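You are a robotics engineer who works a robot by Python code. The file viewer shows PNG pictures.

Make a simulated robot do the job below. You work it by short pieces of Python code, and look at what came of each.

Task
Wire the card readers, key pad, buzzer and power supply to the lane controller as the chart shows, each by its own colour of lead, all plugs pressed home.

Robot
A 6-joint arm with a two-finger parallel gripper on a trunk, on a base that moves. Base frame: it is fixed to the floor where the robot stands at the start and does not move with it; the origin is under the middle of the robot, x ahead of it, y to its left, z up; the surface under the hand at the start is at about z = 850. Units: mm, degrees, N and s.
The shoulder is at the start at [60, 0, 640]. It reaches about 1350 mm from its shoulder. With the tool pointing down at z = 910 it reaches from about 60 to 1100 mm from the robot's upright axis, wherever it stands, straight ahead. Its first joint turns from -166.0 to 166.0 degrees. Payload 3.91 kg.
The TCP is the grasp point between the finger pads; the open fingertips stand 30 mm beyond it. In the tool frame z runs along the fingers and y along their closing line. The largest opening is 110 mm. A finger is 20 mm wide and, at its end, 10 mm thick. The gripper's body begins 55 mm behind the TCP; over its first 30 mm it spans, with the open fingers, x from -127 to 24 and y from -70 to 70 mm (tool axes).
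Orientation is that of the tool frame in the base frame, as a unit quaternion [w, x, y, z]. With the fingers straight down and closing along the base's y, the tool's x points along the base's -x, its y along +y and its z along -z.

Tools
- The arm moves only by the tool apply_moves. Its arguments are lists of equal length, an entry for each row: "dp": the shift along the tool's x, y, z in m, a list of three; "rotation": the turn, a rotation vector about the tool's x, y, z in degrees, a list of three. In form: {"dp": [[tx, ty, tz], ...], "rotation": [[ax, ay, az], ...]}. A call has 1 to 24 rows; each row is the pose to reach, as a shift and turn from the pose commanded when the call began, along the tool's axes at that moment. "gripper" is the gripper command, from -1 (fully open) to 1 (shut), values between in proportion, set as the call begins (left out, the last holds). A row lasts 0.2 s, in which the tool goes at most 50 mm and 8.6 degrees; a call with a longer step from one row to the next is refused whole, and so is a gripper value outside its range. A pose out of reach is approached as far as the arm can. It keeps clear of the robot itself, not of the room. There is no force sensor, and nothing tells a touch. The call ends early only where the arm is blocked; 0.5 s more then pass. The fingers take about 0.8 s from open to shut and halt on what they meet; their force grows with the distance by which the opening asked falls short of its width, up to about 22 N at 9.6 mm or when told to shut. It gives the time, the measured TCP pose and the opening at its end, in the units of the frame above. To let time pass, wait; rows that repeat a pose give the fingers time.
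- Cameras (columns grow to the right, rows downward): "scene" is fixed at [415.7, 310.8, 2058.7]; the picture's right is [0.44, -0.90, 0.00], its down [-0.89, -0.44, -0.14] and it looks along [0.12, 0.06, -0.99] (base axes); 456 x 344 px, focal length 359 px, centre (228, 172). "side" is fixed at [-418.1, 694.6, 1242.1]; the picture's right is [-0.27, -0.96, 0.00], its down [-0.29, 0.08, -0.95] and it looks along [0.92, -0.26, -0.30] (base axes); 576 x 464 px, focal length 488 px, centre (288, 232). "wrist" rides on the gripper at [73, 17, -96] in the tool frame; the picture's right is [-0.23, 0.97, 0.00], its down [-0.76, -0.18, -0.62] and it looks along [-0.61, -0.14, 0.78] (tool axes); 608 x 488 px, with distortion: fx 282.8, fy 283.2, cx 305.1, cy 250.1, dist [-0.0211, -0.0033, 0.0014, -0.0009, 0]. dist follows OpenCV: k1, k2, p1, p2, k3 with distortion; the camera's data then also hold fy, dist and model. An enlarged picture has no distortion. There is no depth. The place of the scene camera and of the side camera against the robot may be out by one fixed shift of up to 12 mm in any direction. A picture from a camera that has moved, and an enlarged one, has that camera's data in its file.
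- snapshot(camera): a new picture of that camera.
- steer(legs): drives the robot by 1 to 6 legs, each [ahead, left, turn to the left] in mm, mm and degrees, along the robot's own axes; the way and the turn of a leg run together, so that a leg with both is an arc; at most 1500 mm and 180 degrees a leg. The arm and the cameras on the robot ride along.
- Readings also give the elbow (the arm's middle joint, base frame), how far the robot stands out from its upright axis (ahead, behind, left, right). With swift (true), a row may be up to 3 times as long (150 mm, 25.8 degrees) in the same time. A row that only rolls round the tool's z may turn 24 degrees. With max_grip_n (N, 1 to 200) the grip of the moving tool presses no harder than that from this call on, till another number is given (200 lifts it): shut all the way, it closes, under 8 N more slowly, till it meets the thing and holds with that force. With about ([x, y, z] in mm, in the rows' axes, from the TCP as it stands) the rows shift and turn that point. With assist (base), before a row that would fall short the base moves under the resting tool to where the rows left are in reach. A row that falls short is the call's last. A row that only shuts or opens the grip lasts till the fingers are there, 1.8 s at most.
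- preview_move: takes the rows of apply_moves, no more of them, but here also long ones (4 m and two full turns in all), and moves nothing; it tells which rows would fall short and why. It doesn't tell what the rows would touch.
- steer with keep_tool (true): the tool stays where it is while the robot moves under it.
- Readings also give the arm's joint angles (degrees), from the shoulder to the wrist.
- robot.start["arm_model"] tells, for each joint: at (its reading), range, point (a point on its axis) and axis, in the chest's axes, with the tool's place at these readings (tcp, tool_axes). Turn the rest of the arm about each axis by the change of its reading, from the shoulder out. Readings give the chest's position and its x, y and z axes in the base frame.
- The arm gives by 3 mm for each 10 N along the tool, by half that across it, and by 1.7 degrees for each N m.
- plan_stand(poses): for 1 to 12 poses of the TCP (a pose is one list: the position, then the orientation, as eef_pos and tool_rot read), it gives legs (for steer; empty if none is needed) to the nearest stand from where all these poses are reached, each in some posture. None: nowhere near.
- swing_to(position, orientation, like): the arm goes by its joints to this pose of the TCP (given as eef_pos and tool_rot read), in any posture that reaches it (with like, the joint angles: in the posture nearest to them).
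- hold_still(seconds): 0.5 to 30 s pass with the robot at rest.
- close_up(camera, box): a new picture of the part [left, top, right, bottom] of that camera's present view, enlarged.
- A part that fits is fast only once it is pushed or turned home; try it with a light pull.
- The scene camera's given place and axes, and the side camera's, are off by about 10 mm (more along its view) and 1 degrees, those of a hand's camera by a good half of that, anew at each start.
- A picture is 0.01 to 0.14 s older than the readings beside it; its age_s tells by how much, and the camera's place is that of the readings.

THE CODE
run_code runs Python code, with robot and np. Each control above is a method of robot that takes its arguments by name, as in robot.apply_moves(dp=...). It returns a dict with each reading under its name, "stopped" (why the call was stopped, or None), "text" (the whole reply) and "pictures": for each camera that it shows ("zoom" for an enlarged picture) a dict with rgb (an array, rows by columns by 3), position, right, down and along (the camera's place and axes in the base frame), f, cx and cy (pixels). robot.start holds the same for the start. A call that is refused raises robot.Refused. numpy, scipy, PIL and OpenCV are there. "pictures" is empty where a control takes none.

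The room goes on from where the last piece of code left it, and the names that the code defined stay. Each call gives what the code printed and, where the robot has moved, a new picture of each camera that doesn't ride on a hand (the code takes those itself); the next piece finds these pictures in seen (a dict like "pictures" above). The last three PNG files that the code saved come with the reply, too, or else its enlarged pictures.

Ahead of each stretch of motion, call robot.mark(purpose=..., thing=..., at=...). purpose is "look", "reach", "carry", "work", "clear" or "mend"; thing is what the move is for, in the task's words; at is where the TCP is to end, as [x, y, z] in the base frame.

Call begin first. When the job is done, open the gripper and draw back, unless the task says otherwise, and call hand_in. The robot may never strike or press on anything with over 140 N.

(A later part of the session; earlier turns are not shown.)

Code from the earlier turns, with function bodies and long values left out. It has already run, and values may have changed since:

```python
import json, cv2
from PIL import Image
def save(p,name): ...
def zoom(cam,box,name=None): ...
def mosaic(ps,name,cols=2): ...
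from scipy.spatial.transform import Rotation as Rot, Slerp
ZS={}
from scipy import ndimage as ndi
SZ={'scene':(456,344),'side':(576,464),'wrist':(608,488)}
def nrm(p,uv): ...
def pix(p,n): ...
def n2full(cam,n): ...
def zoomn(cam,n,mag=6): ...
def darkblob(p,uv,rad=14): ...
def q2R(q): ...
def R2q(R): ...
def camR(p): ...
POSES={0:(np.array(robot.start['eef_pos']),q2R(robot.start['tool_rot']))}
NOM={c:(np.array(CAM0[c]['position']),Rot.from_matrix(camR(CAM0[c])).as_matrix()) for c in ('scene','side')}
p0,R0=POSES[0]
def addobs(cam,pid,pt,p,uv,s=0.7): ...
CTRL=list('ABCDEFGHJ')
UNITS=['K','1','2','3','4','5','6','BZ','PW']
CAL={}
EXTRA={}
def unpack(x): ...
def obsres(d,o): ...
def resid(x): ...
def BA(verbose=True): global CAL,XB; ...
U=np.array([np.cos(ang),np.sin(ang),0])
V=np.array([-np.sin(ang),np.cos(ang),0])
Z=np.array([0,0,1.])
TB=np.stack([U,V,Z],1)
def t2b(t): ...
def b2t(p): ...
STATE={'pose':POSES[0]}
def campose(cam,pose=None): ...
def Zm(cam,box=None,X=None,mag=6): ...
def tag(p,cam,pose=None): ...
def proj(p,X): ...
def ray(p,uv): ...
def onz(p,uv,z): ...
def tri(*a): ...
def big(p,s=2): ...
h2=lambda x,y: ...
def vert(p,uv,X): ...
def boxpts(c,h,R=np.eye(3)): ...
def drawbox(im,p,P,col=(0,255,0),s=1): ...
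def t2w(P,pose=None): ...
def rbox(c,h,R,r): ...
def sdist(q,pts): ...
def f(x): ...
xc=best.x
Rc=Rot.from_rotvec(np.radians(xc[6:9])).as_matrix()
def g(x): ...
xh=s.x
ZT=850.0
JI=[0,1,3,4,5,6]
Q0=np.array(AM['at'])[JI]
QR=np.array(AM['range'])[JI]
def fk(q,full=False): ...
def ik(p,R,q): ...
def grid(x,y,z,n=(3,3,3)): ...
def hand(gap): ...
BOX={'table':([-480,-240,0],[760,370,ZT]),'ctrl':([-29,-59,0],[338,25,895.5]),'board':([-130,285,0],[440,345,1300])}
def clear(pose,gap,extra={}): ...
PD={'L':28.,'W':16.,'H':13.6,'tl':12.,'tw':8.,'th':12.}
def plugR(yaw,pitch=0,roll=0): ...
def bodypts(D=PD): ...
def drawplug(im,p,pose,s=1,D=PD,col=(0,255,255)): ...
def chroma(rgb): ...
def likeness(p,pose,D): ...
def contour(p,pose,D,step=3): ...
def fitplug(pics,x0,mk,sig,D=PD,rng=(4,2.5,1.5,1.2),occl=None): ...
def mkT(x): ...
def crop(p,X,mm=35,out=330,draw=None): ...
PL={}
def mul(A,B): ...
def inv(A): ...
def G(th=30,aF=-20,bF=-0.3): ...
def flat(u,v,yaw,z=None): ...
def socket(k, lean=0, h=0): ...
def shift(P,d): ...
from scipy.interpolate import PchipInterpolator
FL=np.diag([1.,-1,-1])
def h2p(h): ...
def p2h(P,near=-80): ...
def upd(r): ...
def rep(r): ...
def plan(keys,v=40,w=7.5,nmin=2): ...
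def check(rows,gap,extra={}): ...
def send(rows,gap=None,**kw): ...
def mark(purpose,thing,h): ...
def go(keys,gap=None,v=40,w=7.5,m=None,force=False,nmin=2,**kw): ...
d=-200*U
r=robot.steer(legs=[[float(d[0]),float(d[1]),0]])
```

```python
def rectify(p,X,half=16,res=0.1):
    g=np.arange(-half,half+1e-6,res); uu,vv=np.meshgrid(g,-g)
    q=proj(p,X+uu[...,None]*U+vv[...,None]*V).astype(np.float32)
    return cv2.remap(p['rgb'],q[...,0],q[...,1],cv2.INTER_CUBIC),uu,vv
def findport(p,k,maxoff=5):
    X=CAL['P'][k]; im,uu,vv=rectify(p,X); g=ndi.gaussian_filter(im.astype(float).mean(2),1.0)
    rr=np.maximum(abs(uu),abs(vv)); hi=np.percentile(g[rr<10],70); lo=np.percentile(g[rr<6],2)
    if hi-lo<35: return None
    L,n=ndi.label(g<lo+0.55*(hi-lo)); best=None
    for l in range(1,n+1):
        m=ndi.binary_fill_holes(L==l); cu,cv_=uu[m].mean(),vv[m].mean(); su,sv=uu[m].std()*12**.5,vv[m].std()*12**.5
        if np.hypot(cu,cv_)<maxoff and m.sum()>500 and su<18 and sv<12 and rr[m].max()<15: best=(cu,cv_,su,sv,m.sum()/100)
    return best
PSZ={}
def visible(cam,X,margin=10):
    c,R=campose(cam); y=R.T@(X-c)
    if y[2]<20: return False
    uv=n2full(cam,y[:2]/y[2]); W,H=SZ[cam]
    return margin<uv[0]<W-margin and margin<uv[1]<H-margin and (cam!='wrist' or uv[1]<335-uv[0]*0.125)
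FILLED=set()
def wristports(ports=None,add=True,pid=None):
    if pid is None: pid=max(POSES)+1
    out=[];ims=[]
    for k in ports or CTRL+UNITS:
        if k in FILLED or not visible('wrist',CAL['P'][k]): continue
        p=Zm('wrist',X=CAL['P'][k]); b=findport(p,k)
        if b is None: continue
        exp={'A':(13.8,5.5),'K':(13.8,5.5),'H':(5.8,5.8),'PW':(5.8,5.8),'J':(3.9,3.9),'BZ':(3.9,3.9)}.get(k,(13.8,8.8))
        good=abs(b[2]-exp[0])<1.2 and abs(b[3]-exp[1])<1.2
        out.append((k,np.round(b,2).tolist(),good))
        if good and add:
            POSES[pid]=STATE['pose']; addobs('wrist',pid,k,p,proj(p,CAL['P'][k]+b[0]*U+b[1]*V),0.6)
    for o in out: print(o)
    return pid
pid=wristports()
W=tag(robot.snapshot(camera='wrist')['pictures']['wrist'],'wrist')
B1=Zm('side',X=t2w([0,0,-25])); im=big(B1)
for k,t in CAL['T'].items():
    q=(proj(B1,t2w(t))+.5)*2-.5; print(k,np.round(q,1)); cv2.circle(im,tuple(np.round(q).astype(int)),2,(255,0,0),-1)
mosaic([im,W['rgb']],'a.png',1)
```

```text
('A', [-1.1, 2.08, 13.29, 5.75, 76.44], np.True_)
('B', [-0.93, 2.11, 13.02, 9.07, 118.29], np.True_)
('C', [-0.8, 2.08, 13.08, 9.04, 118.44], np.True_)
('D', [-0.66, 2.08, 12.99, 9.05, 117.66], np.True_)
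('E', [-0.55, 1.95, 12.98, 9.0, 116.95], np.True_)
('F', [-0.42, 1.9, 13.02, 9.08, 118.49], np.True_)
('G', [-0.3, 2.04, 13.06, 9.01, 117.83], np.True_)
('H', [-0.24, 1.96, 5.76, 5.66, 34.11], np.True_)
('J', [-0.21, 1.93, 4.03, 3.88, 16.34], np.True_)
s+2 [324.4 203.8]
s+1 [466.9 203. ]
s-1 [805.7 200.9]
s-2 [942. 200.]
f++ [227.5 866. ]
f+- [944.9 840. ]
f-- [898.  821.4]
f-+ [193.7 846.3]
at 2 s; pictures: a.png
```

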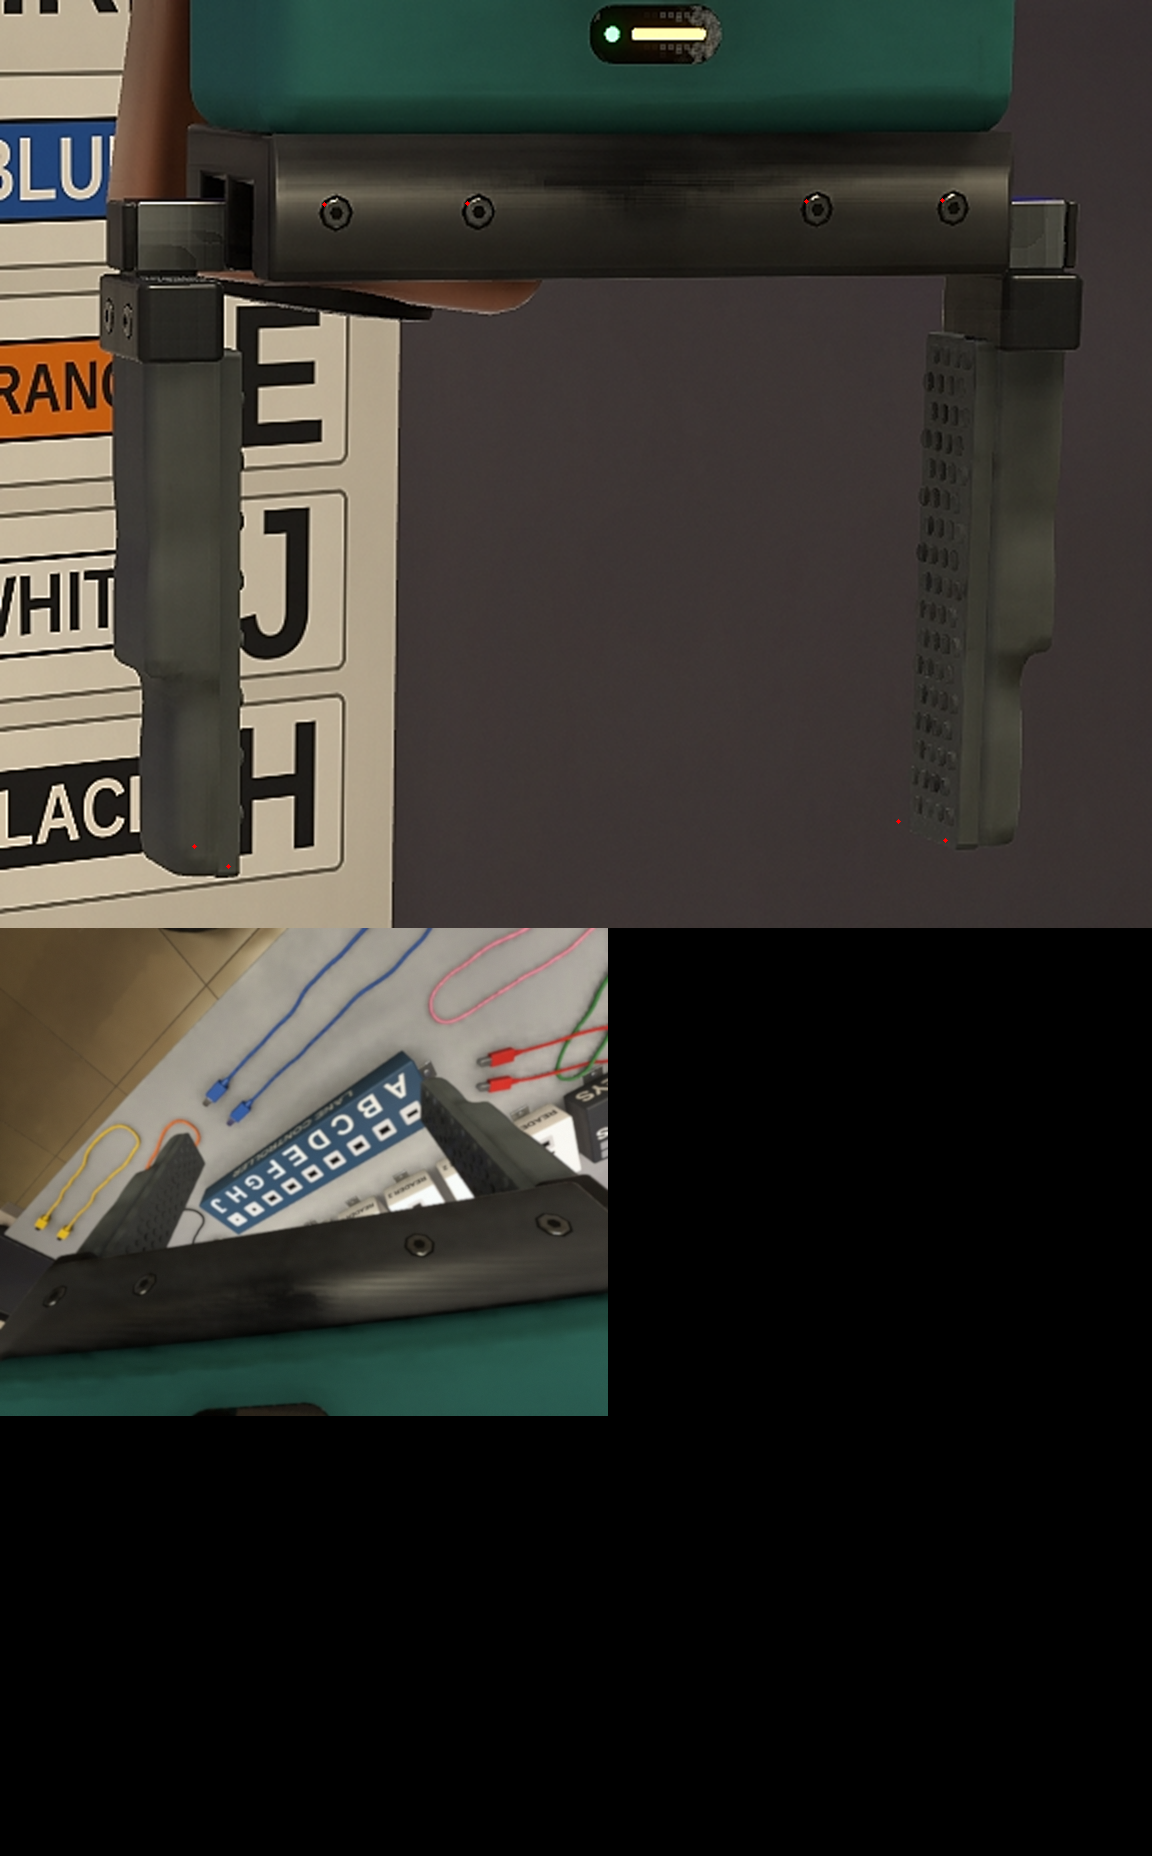

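```python
for k,uv in {'s+2':(336,213),'s+1':(478,212),'s-1':(817,209),'s-2':(953,208),'f++':(238,875),'f+-':(956,849),'f--':(910,830)}.items():
    addobs('side',pid,k,B1,h2(*uv),0.5 if k[0]=='s' else 1.2)
SP,SR=0.8,0.15
BA()
print({k:(np.round(v[0]-POSES[k][0],2)) for k,v in CAL['PS'].items()})
r=go([[-117,55,912,-18,29]],gap=23,m=('reach','red lead plug'))
W=tag(robot.snapshot(camera='wrist')['pictures']['wrist'],'wrist')
pid=wristports()
B1=Zm('side',X=t2w([-20,0,-50]),mag=3)
mosaic([W,B1,Zm('wrist',X=t2b([-110,50,857]),mag=3)],'a.png',3)
```

```text
cost 11.038760202396016 218
cams [[  1.493   2.021  -3.469  -0.35    0.493  -0.548]
 [  7.791  -7.391 -11.364   0.501  -0.249  -0.483]
 [ -9.175  -2.093   3.594  -0.109   0.331   0.146]]
sd [[6.14  3.07  4.279 0.326 0.132 0.131]
 [3.775 2.488 2.368 0.151 0.132 0.124]
 [0.575 0.141 0.683 0.203 0.089 0.065]]
rows [531.24  521.363 895.919 -65.465  38.783 580.594 784.455 896.049 -65.465  93.481] [1.083 1.106 1.286 0.14  0.168 1.465 2.088 1.591 0.137 0.401]
tool [ 23.295 -63.61   25.076  45.688   9.595  55.54   29.956]
bad []
{0: array([0.38, 0.54, 0.63]), 1: array([-0.44, -0.51, -0.53])}
rows 15 clear {'finger': (49.2, 'u1'), 'body': (79.2, 'u1'), 'copper': (24.2, 'uK'), 'cam': (188.3, 'u1'), 'wrist': (154.2, 'uK')} joints ok True j5..7 [-22.  96. -49.] [  1. 102.  25.]
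t 5.9 stopped None gap 23.1 
  meas [-117.39   53.09  912.07  -18.33   29.04    0.05] meas-cmd [-0.39 -1.91  0.07 -0.33  0.04  0.05] q [-47.1  19.8  81.2 -21.9  98.1 -48.6]
('1', [-2.42, -1.43, 12.88, 8.94, 115.25], np.True_)
('2', [-3.85, -1.5, 12.79, 8.89, 113.85], np.True_)
at 6 s; pictures: scene, side, a.png
```

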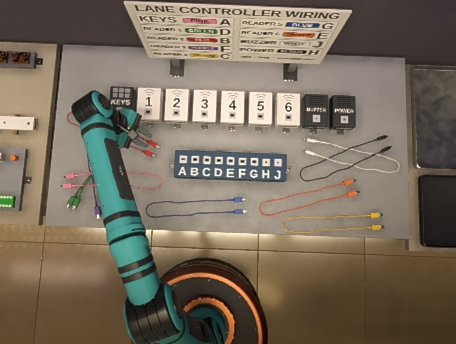

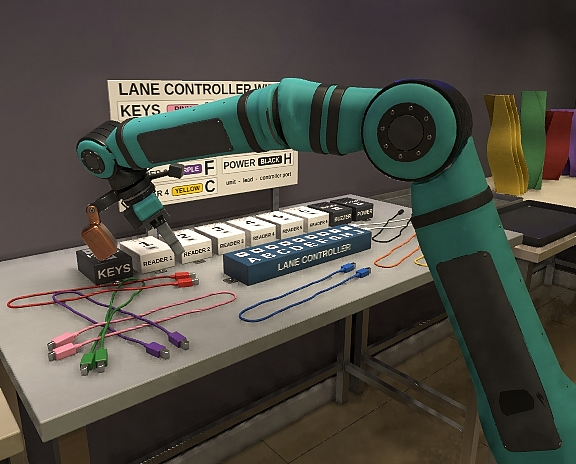

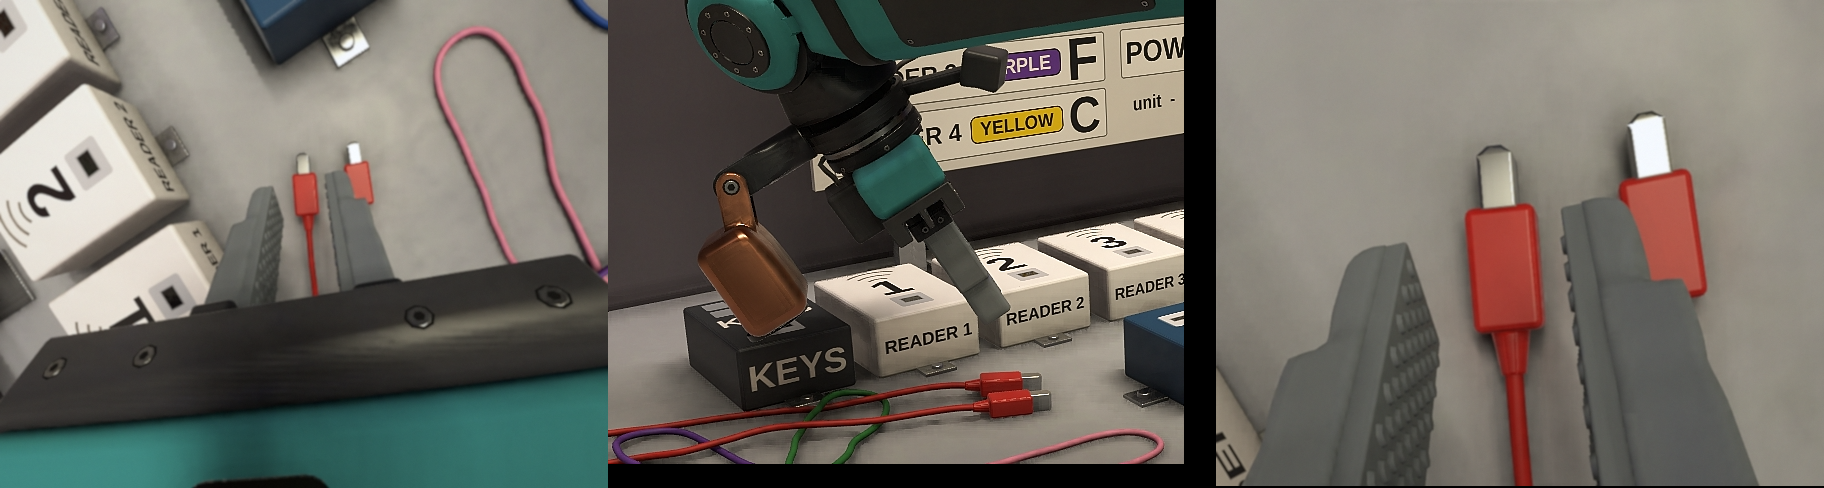

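```python
BA()
C1=Zm('wrist',X=t2b([-106,40,860]),mag=6); C2=Zm('side',X=t2b([-112,50,885])); C3=Zm('scene',X=t2b([-110,45,880])); C4=Zm('side',X=t2w([-100,0,-70])); C5=Zm('side',X=t2w([60,10,-100]))
ims=[]
for p in (C1,C2,C3):
    im=big(p)
    for k in ('R1','R2'): drawplug(im,p,mkT(np.r_[PL[k][:3],857,0,0]),2)
    g=STATE['gap']/2
    for sg in (1,-1): drawbox(im,p,t2w(boxpts(np.array([0,sg*(g+5),15]),np.array([10,5,15]))),(0,255,0),2)
    ims.append(im)
Image.fromarray(big(C1)).save('a.png'); mosaic([ims[1],ims[2][:,150:800]],'b.png',2) if False else Image.fromarray(np.hstack([ims[1][100:788,250:1000],ims[2]])).save('b.png')
im4=C4['rgb'].copy(); drawbox(im4,C4,t2w(boxpts(xc[:3],xc[3:6],Rc))); im5=C5['rgb'].copy(); drawbox(im5,C5,t2w(boxpts(xh[:3],np.array([xh[3],xh[3],xh[4]]),NOM['wrist'][1])))
mosaic([im4,im5,cv2.resize(ims[0],None,fx=.5,fy=.5,interpolation=cv2.INTER_AREA)],'c.png',3)
```

```text
cost 12.562067553535167 228
cams [[ 1.886  2.42   0.475 -0.409  0.482 -0.606]
 [ 3.36  -6.302 -9.467  0.396 -0.285 -0.584]
 [-9.113 -2.027  2.963  0.009  0.311  0.118]]
sd [[5.958 3.004 3.162 0.304 0.13  0.103]
 [2.324 1.912 1.755 0.096 0.104 0.081]
 [0.438 0.126 0.561 0.144 0.076 0.058]]
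rows [530.83  522.38  894.289 -65.41   38.967 580.167 786.813 894.042 -65.406  93.931] [0.684 0.629 0.77  0.118 0.106 0.909 1.089 0.882 0.11  0.246]
tool [ 23.229 -64.018  25.193  45.903   9.631  55.785  30.031]
bad []
at 6 s; pictures: a.png, b.png, c.png
```

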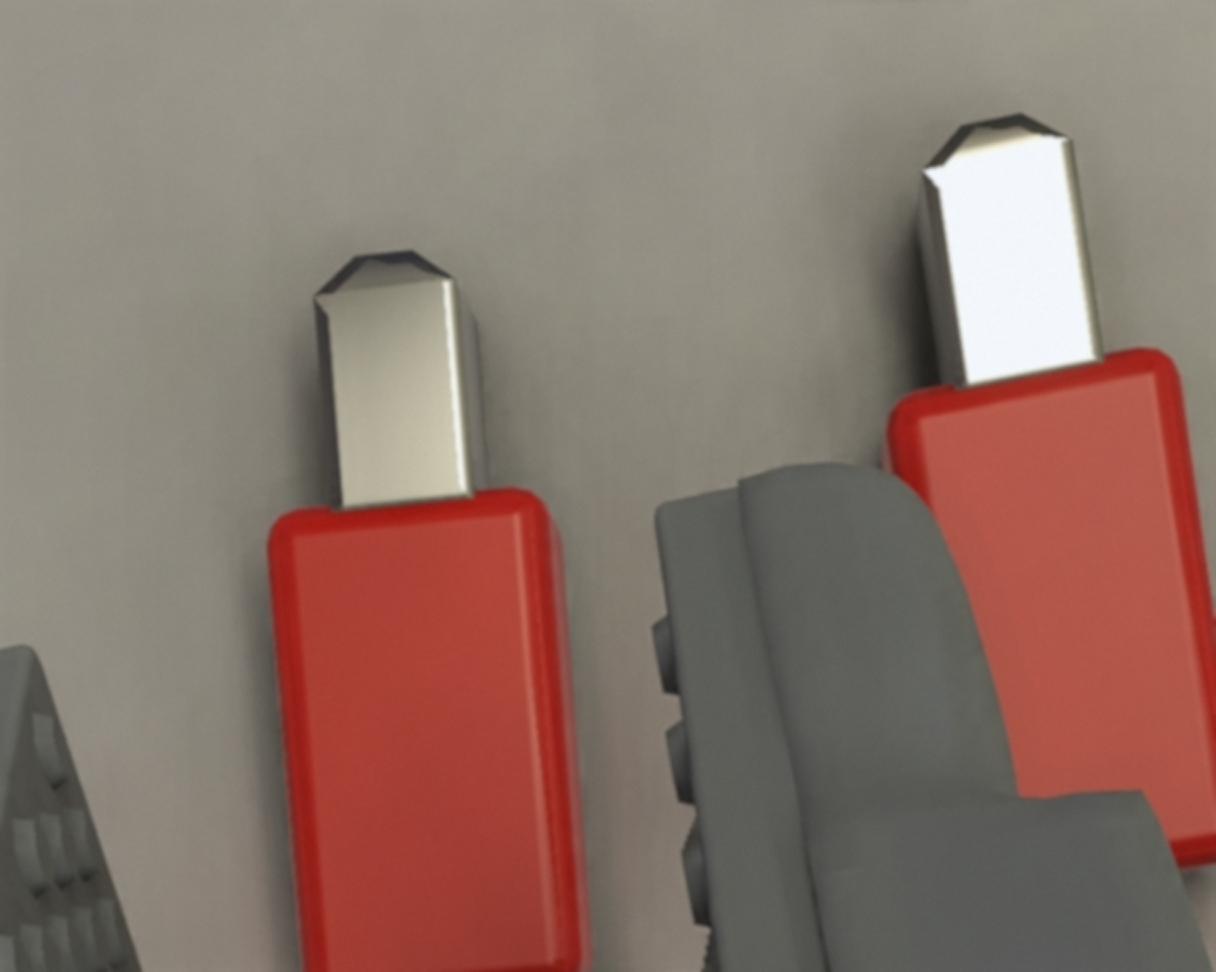

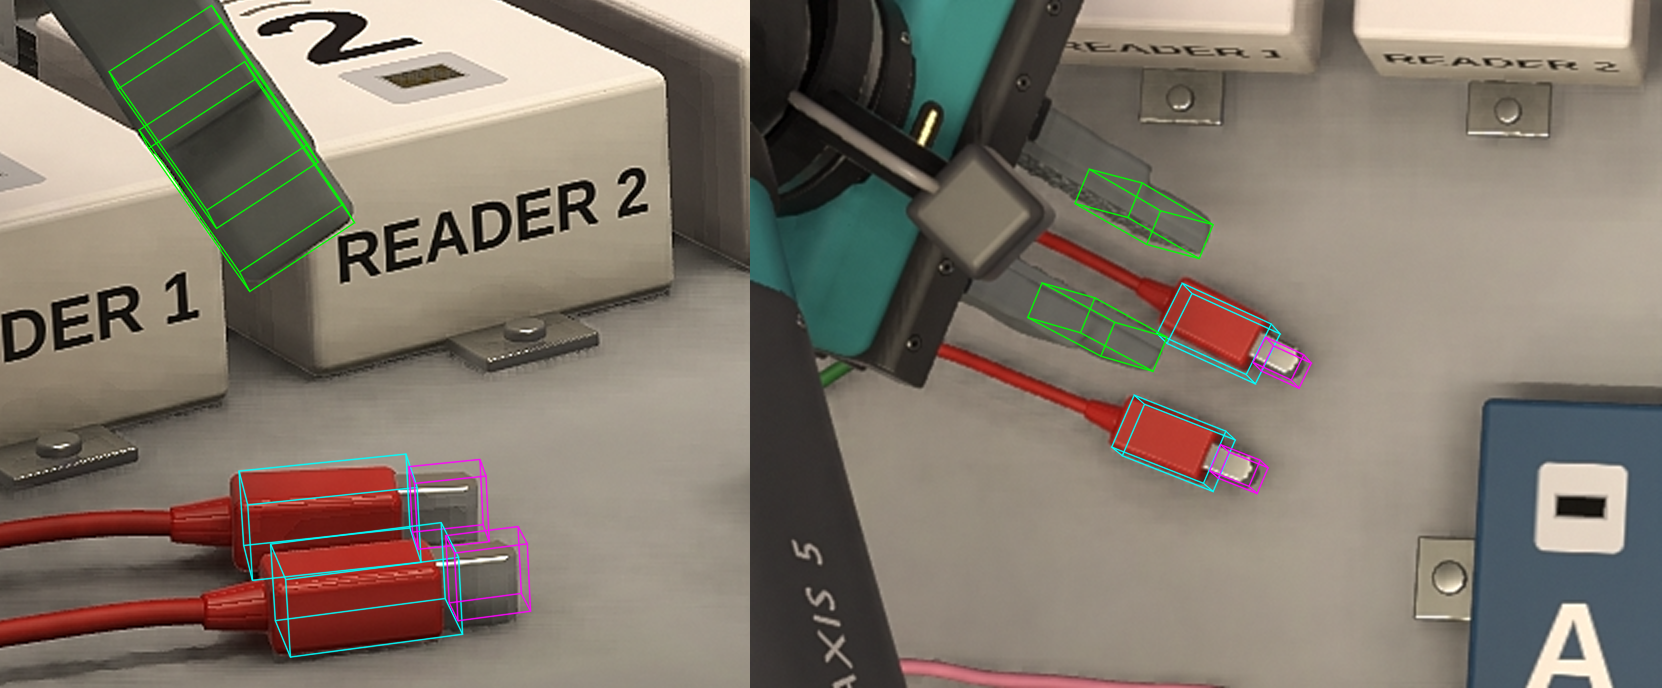

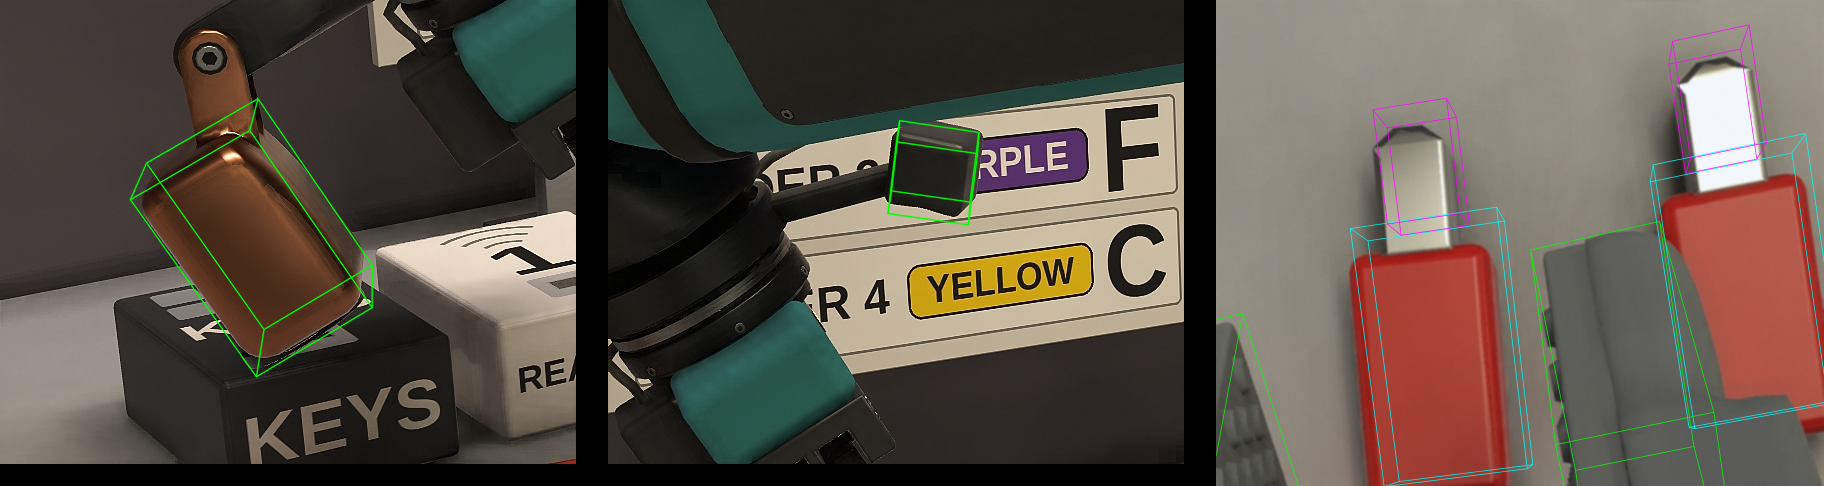

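```python
pid=2
for k,uv in {'s-2':(304,8),'s-1':(274,82),'s+1':(196,268),'s+2':(163,343)}.items(): addobs('scene',pid,k,C3,h2(*uv),0.6)
for k,(w,s,c) in {'r1a':((472,495),(650,591),(500,360)),'r1b':((452,279),(718,587),(541,378)),'r2a':((1102,358),(687,665),(454,468)),'r2b':((1070,139),(759,659),(496,484))}.items():
    EXTRA[k]=tri((C1,h2(*w)),(C2,h2(*s)))[0]; addobs('wrist',pid,k,C1,h2(*w),1.5); addobs('side',None,k,C2,h2(*s),0.8); addobs('scene',None,k,C3,h2(*c),1.0)
BA()
print({k:np.round(b2t(v),2) for k,v in EXTRA.items()}); print({k:np.round(p2h(v)-p2h(POSES[k]),2) for k,v in CAL['PS'].items()})
for p in (C1,C2,C3): p['pose']=CAL['PS'][2]
zt=np.mean([v[2] for v in EXTRA.values()])
for n,uv in {'tipL':(315,297),'tipR':(456,278),'rootL':(333,508),'rootR':(474,495),'endL':(355,256),'endR':(413,250),'bodyL':(269,560),'bodyR':(556,535),'bodyL2':(302,960),'rear':(440,962)}.items(): print(n,np.round(b2t(onz(C1,h2(*uv),zt-(1 if n[0]=='b' else 0))),2))
X=EXTRA['r2a']; print('R2 tip bottom',vert(C2,h2(460+250,622+100),X))
X2=onz(C1,h2(1178,400),zt); print('R2 body near side top/bottom',vert(C2,h2(680,668),X2),vert(C2,h2(680,741),X2))
```

```text
cost 27.257158654221225 260
cams [[ 2.007  0.773  1.016 -0.375  0.404 -0.581]
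 [ 2.492 -5.978 -9.902  0.422 -0.289 -0.559]
 [-8.98  -2.06   2.887 -0.014  0.344  0.101]]
sd [[3.355 2.482 2.683 0.176 0.109 0.099]
 [2.224 1.761 1.701 0.091 0.1   0.076]
 [0.387 0.122 0.558 0.128 0.072 0.057]]
rows [530.983 522.632 894.037 -65.424  38.999 580.507 787.261 893.902 -65.435  93.986] [0.66  0.599 0.763 0.115 0.102 0.874 1.032 0.894 0.105 0.233]
tool [ 23.313 -64.091  25.215  45.924   9.644  55.825  30.036]
bad [('scene', None, 'r1b', array([-2.5, -2.4]))]
{'r1a': array([-101.81,   46.49,  860.86]), 'r1b': array([-91.23,  41.83, 860.32]), 'r2a': array([-112.88,   13.77,  860.82]), 'r2b': array([-101.91,    9.86,  860.2 ])}
{0: array([-0.04,  0.54,  0.23, -0.07,  0.02,  0.03]), 1: array([-0.45, -0.79, -0.91, -0.03, -0.01,  0.06]), 2: array([ 0.47,  0.15,  0.69,  0.1 ,  0.04, -0.06])}
tipL [-88.3   48.83 860.55]
tipR [-91.4   41.66 860.55]
rootL [-98.52  53.6  860.55]
rootR [-101.88   46.48  860.55]
endL [-87.57  45.86 860.55]
endR [-88.93  42.96 860.55]
bodyL [-98.99  58.2  859.55]
bodyR [-105.93   43.64  859.55]
bodyL2 [-119.11   67.75  859.55]
rear [-123.13   60.81  860.55]
R2 tip bottom 850.4509124471606
R2 body near side top/bottom 862.0398102772128 849.1698875617541
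at 6 s; pictures: none, as the robot has not moved
```

```python
O=np.r_[CAL['P']['A'][:2],0]
print({k:np.round(b2t(v),1).tolist() for k,v in CAL['P'].items()})
ZP=894.0
for z,uv in (('d1',(147,301)),('d1',(35,207)),('d1',(248,169)),('d1',(372,252)),('d4',(1066-576,742-464)),('d4',(915-576,699-464)),('d3',(20,819-464))): print(np.round(b2t(onz(ZS[z],uv,ZP)),1))
X=onz(C2,h2(285+250,165+100),ZP); print('reader2 bottom',vert(C2,h2(315+250,376+100),X))
X=onz(C2,h2(665+250,70+100),ZP); print('reader2 bottom',vert(C2,h2(672+250,292+100),X))
PD.update(L=27.,W=16.,H=13.,tl=13.,tw=7.8,th=11.5)
C6=Zm('wrist',X=t2b([-112,50,860]),mag=4); C6['pose']=CAL['PS'][2]
for k,x0 in (('R1',[-100.7,48,-25,856,0,0]),('R2',[-111,15.5,-20,856,0,0])):
    x,n,e=fitplug([C6,C3,C2],x0,mkT,[3,3,8,1,2,3]); PL[k]=x; print(k,x,n,e)
ims=[]
for p in (C6,C3,C2):
    q=crop(p,t2b([-112,36,856]),42,600)
    for k in ('R1','R2'): drawplug(q['rgb'],q,mkT(PL[k]))
    ims.append(q)
mosaic(ims,'a.png',3)
```

```text
{'A': [0.0, 0.0, 894.0], 'B': [39.1, -0.0, 894.0], 'C': [78.0, -0.1, 894.0], 'D': [117.0, -0.1, 894.0], 'E': [156.1, -0.1, 894.0], 'F': [195.0, -0.1, 894.0], 'G': [234.0, -0.1, 894.0], 'H': [273.0, -0.1, 894.0], 'J': [312.0, -0.1, 894.0], 'K': [-220.1, 155.2, 893.9], '1': [-126.0, 155.0, 893.9], '2': [-31.9, 155.1, 893.9], '3': [62.0, 155.0, 893.9], '4': [156.0, 155.0, 893.9], '5': [250.0, 154.9, 893.9], '6': [343.9, 154.8, 893.9], 'BZ': [437.9, 154.8, 893.9], 'PW': [531.8, 154.7, 893.9], 'r1a': [-99.9, 45.1, 860.9], 'r1b': [-89.4, 40.4, 860.3], 'r2a': [-111.0, 12.4, 860.8], 'r2b': [-100.0, 8.5, 860.2]}
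[-258.3  127.2  894. ]
[-255.9  245.7  894. ]
[-181.5  241.3  894. ]
[-183.   126.7  894. ]
[340.  -58.8 894. ]
[338.6  23.1 894. ]
[-29.3  25.2 894. ]
reader2 bottom 853.2275809306379
reader2 bottom 849.3186106915994
R1 [-98.445  48.952 -24.595 854.604   3.098   2.147] [63, 48, 36] 0.18863246295564703
R2 [-109.782   16.343  -19.525  855.726    1.397    2.058] [42, 51, 40] 0.1413827437287487
at 6 s; pictures: a.png
```

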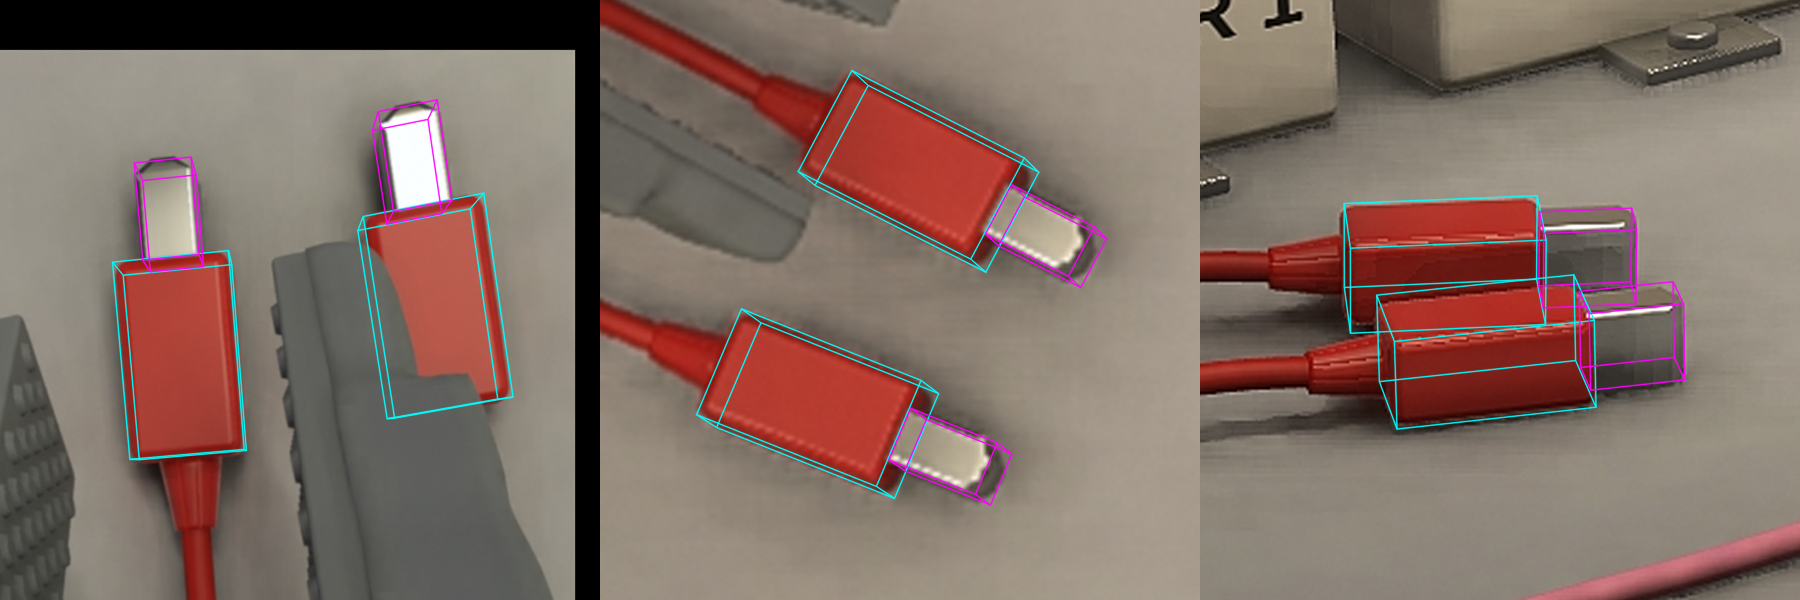

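```python
ZT=849.0; BOX['table']=([-458,-233,0],[764,404,ZT]); BOX['ctrl']=([-30,-60,0],[342,26,ZP])
for j,k in enumerate(UNITS): u_=-220+94*j; BOX['u'+k]=([u_-39,126,0],[u_+39,245,ZP])
def graspH(x,yaw=None,aF=-19,tilt=30,z=None):
    a=np.radians(x[2]); return np.array([x[0]+aF*np.cos(a),x[1]+aF*np.sin(a),z or ZT+1.7+10*np.sin(np.radians(tilt)),x[2] if yaw is None else yaw,tilt,0])
OFF=p2h(CAL['PS'][2])-p2h(STATE['cmd']); print('true-cmd',OFF)
for y in (-18,-17,-16,-15): print(y,clear(h2p(graspH(PL['R1'],y)),24))
h=graspH(PL['R1'],-16); print(h)
r=go([h-OFF],gap=23,v=25,m=('reach','red lead plug'))
def views(X,mm=40,out=600,draw=None,cams=('wrist','scene','side'),name='a.png',mags=(4,6,6)):
    ps=[Zm(c,X=X,mag=m) for c,m in zip(cams,mags)]; qs=[crop(p,X,mm,out) for p in ps]
    if draw:
        for q in qs: draw(q)
    if name: mosaic(qs,name,3)
    return ps,qs
ps,qs=views(t2b([-112,52,858]))
mosaic([Zm('side',X=t2w([-110,0,-50]),mag=5)],'b.png',1)
```

```text
true-cmd [ 0.089 -1.755  0.763 -0.228  0.075 -0.011]
-18 {'finger': (1.7, 'table'), 'body': (23.3, 'u1'), 'copper': (3.6, 'uK'), 'cam': (137.8, 'u1'), 'wrist': (98.4, 'uK')}
-17 {'finger': (1.7, 'table'), 'body': (23.3, 'u1'), 'copper': (5.9, 'uK'), 'cam': (137.9, 'u1'), 'wrist': (98.9, 'uK')}
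-16 {'finger': (1.7, 'table'), 'body': (23.3, 'u1'), 'copper': (8.2, 'uK'), 'cam': (138.0, 'u1'), 'wrist': (99.4, 'uK')}
-15 {'finger': (1.7, 'table'), 'body': (23.3, 'u1'), 'copper': (9.4, 'table'), 'cam': (138.1, 'u1'), 'wrist': (100.0, 'uK')}
[-115.721   56.86   855.7    -16.      30.       0.   ]
rows 4 clear {'finger': (0.9, 'table'), 'body': (22.6, 'u1'), 'copper': (7.0, 'uK'), 'cam': (136.5, 'u1'), 'wrist': (98.5, 'uK')} joints ok True j5..7 [-23.  93. -49.] [-22.  97. -49.]
t 7.2 stopped None gap 23.1 
  meas [-117.13   56.64  856.47  -15.76   29.82   -0.09] meas-cmd [-1.32 -1.98  1.54  0.01 -0.1  -0.1 ] q [-47.4  21.   85.6 -22.9  92.6 -48.4]
at 7 s; pictures: scene, side, a.png, b.png
```

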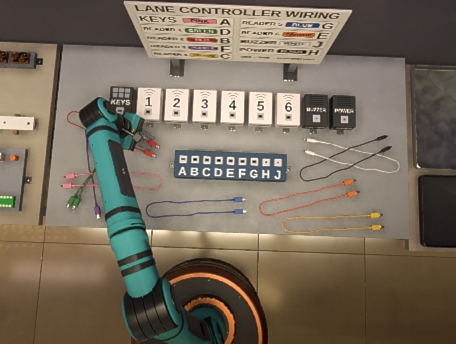

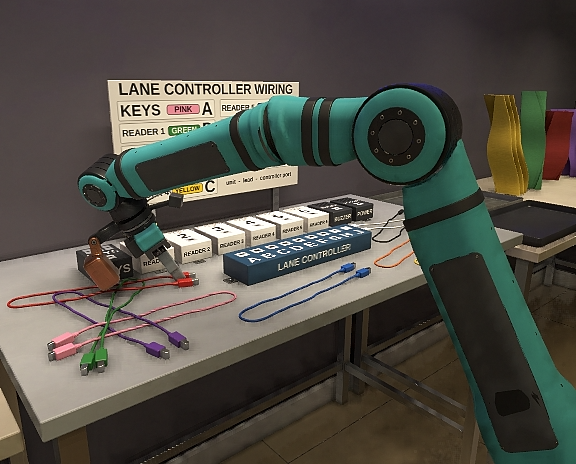

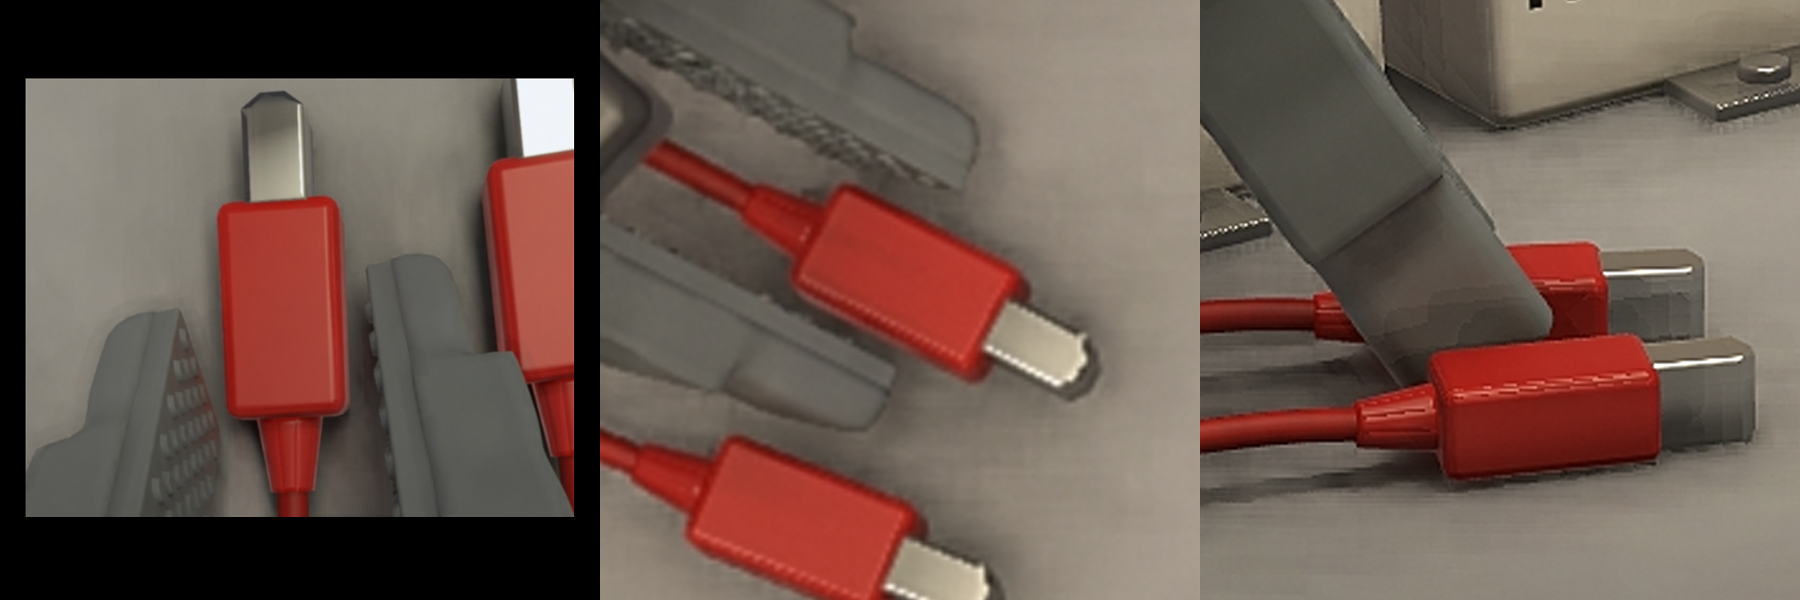

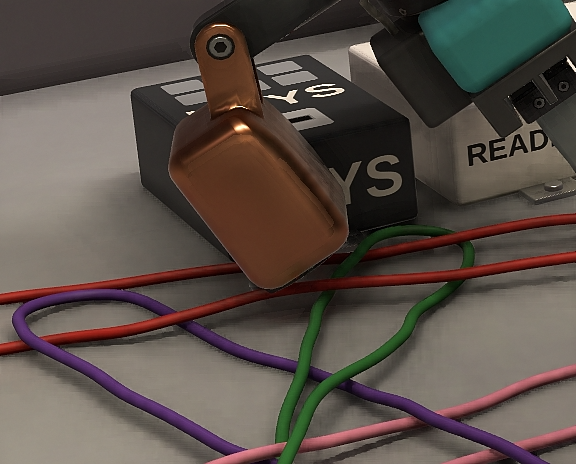

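```python
def grip(gap,m=None,**kw):
    if m: mark(m[0],m[1],p2h(STATE['cmd']))
    return send([STATE['cmd']],gap,**kw)
r=grip(0)
def mkH(x):  # plug in the tool frame from (aF, lateral, bF, theta, yaw, roll)
    p,R=inv(G(x[3],x[0],x[2])); dR=Rot.from_euler('ZX',[x[4],x[5]],degrees=True).as_matrix(); c=np.array([x[0],0,0])
    return p+R@(np.array([0,x[1],0])+c-dR@c),R@dR
def drawfing(q):
    g=STATE['gap']/2
    for sg in (1,-1): drawbox(q['rgb'],q,t2w(boxpts(np.array([0,sg*(g+5),15]),np.array([10,5,15])),q['pose']),(0,255,0))
ps,qs=views(t2b([-108,52,858]),mm=30,name=None)
x,n,e=fitplug(ps[:1],[-19,0,0,32,0,0],lambda x:mul(STATE['pose'],mkH(x)),[3,2,1.5,3,5,3]); print(x,n,e); INH=x
for q in qs: drawplug(q['rgb'],q,mul(STATE['pose'],mkH(x))); drawfing(q)
mosaic(qs,'a.png',3)
```

```text
t 7.7 stopped None gap 14.8 
  meas [-117.47   56.74  856.9   -15.82   29.91   -0.16] meas-cmd [-1.66 -1.87  1.96 -0.05 -0.01 -0.17] q [-47.4  21.1  85.5 -22.9  92.7 -48.4]
[-18.619   0.086  -0.682  34.705   1.194   2.051] [53] 0.33078764621182094
at 8 s; pictures: scene, side, a.png
```

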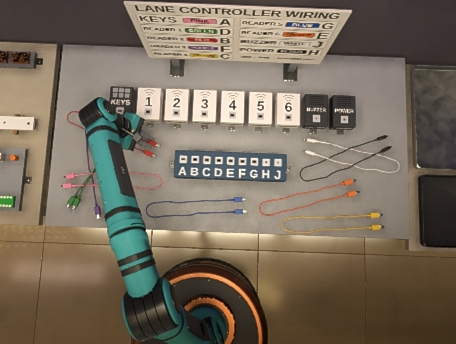

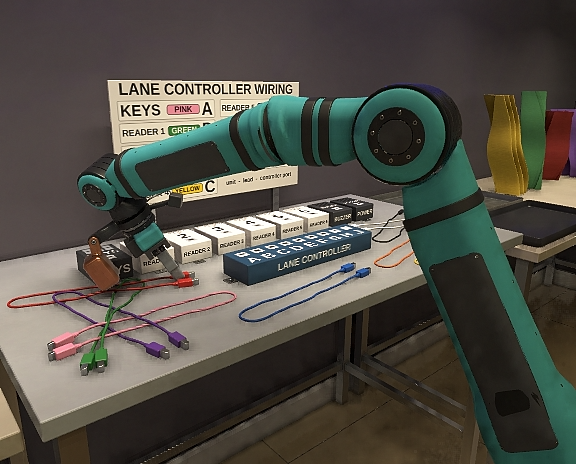

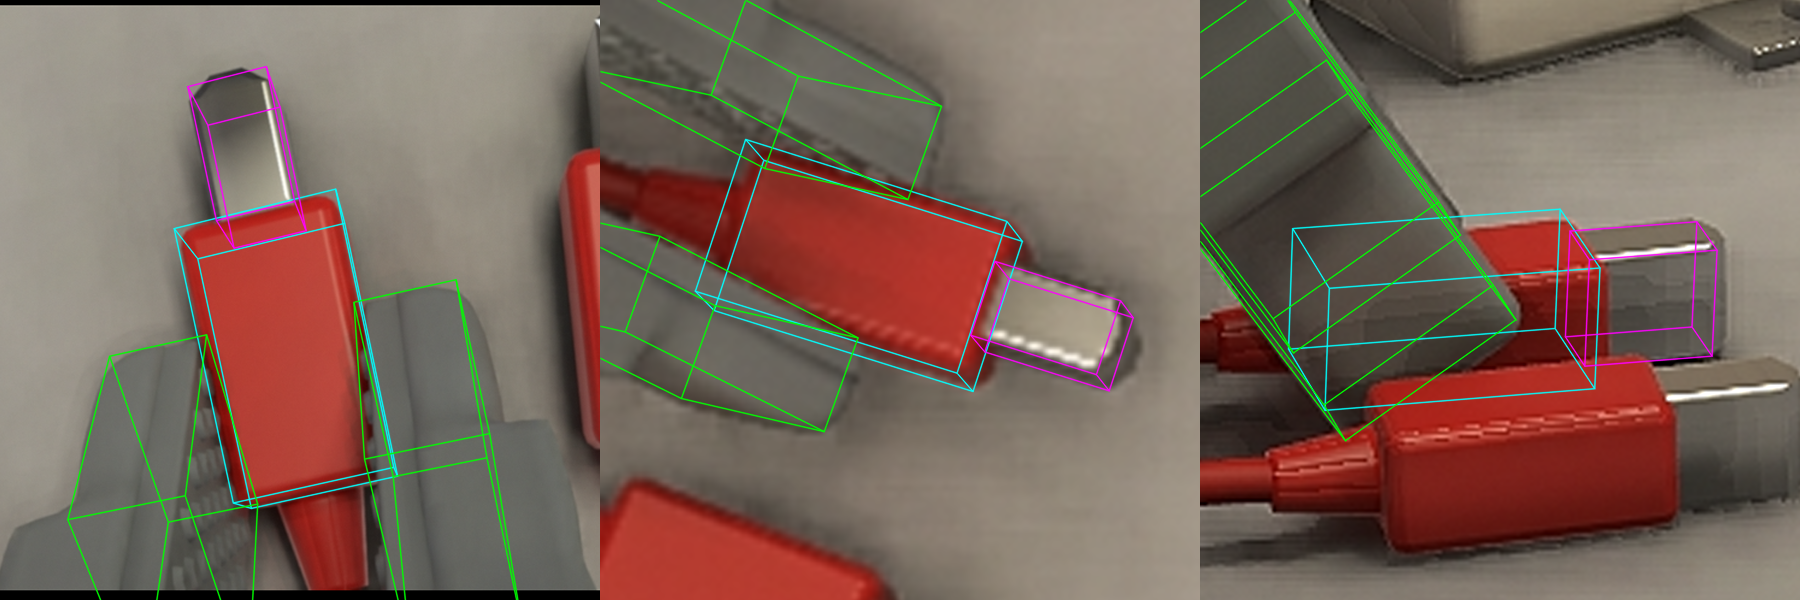

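```python
def insH(k,x,h=0,lean=0):
    return p2h(mul(socket(k,lean,h),inv(mkH(x))),near=-90)
INH=np.array([-18.8,0,-0.5,32.5,0,0])
h=insH('2',INH,22); print(h)
r=go([[-108,60,915,-14,27],[-65,120,968,-5,-22],h+[0,0,14,0,3,0]-OFF,h-OFF],v=[28,35,30,15],m=('carry','red lead plug to reader 2'))
ps,qs=views(CAL['P']['2']+15*Z,mm=35,name=None)
pid=wristports(add=False)
for q in qs: drawplug(q['rgb'],q,mul(STATE['pose'],mkH(INH))); drawfing(q)
mosaic(qs,'a.png',3)
W=tag(robot.snapshot(camera='wrist')['pictures']['wrist'],'wrist'); mosaic([W,Zm('side',X=t2b([-60,100,920]),mag=2.2)],'b.png',2)
```

```text
[-32.38  155.095 934.702   0.    -57.5     0.   ]
rows 16 clear {'finger': (15.5, 'table'), 'body': (37.4, 'u1'), 'copper': (7.7, 'uK'), 'cam': (36.1, 'u4'), 'wrist': (80.4, 'board')} joints ok True j5..7 [ -23.   81. -107.] [ 57.  95. -50.]
t 11.4 stopped None gap 14.8 
  meas [-33.64 154.72 936.97   0.3  -57.47   0.05] meas-cmd [-1.17 -2.13  3.03  0.07  0.11  0.04] q [ -18.6   21.9   84.    57.    86.6 -107. ]
at 12 s; pictures: scene, side, a.png, b.png
```

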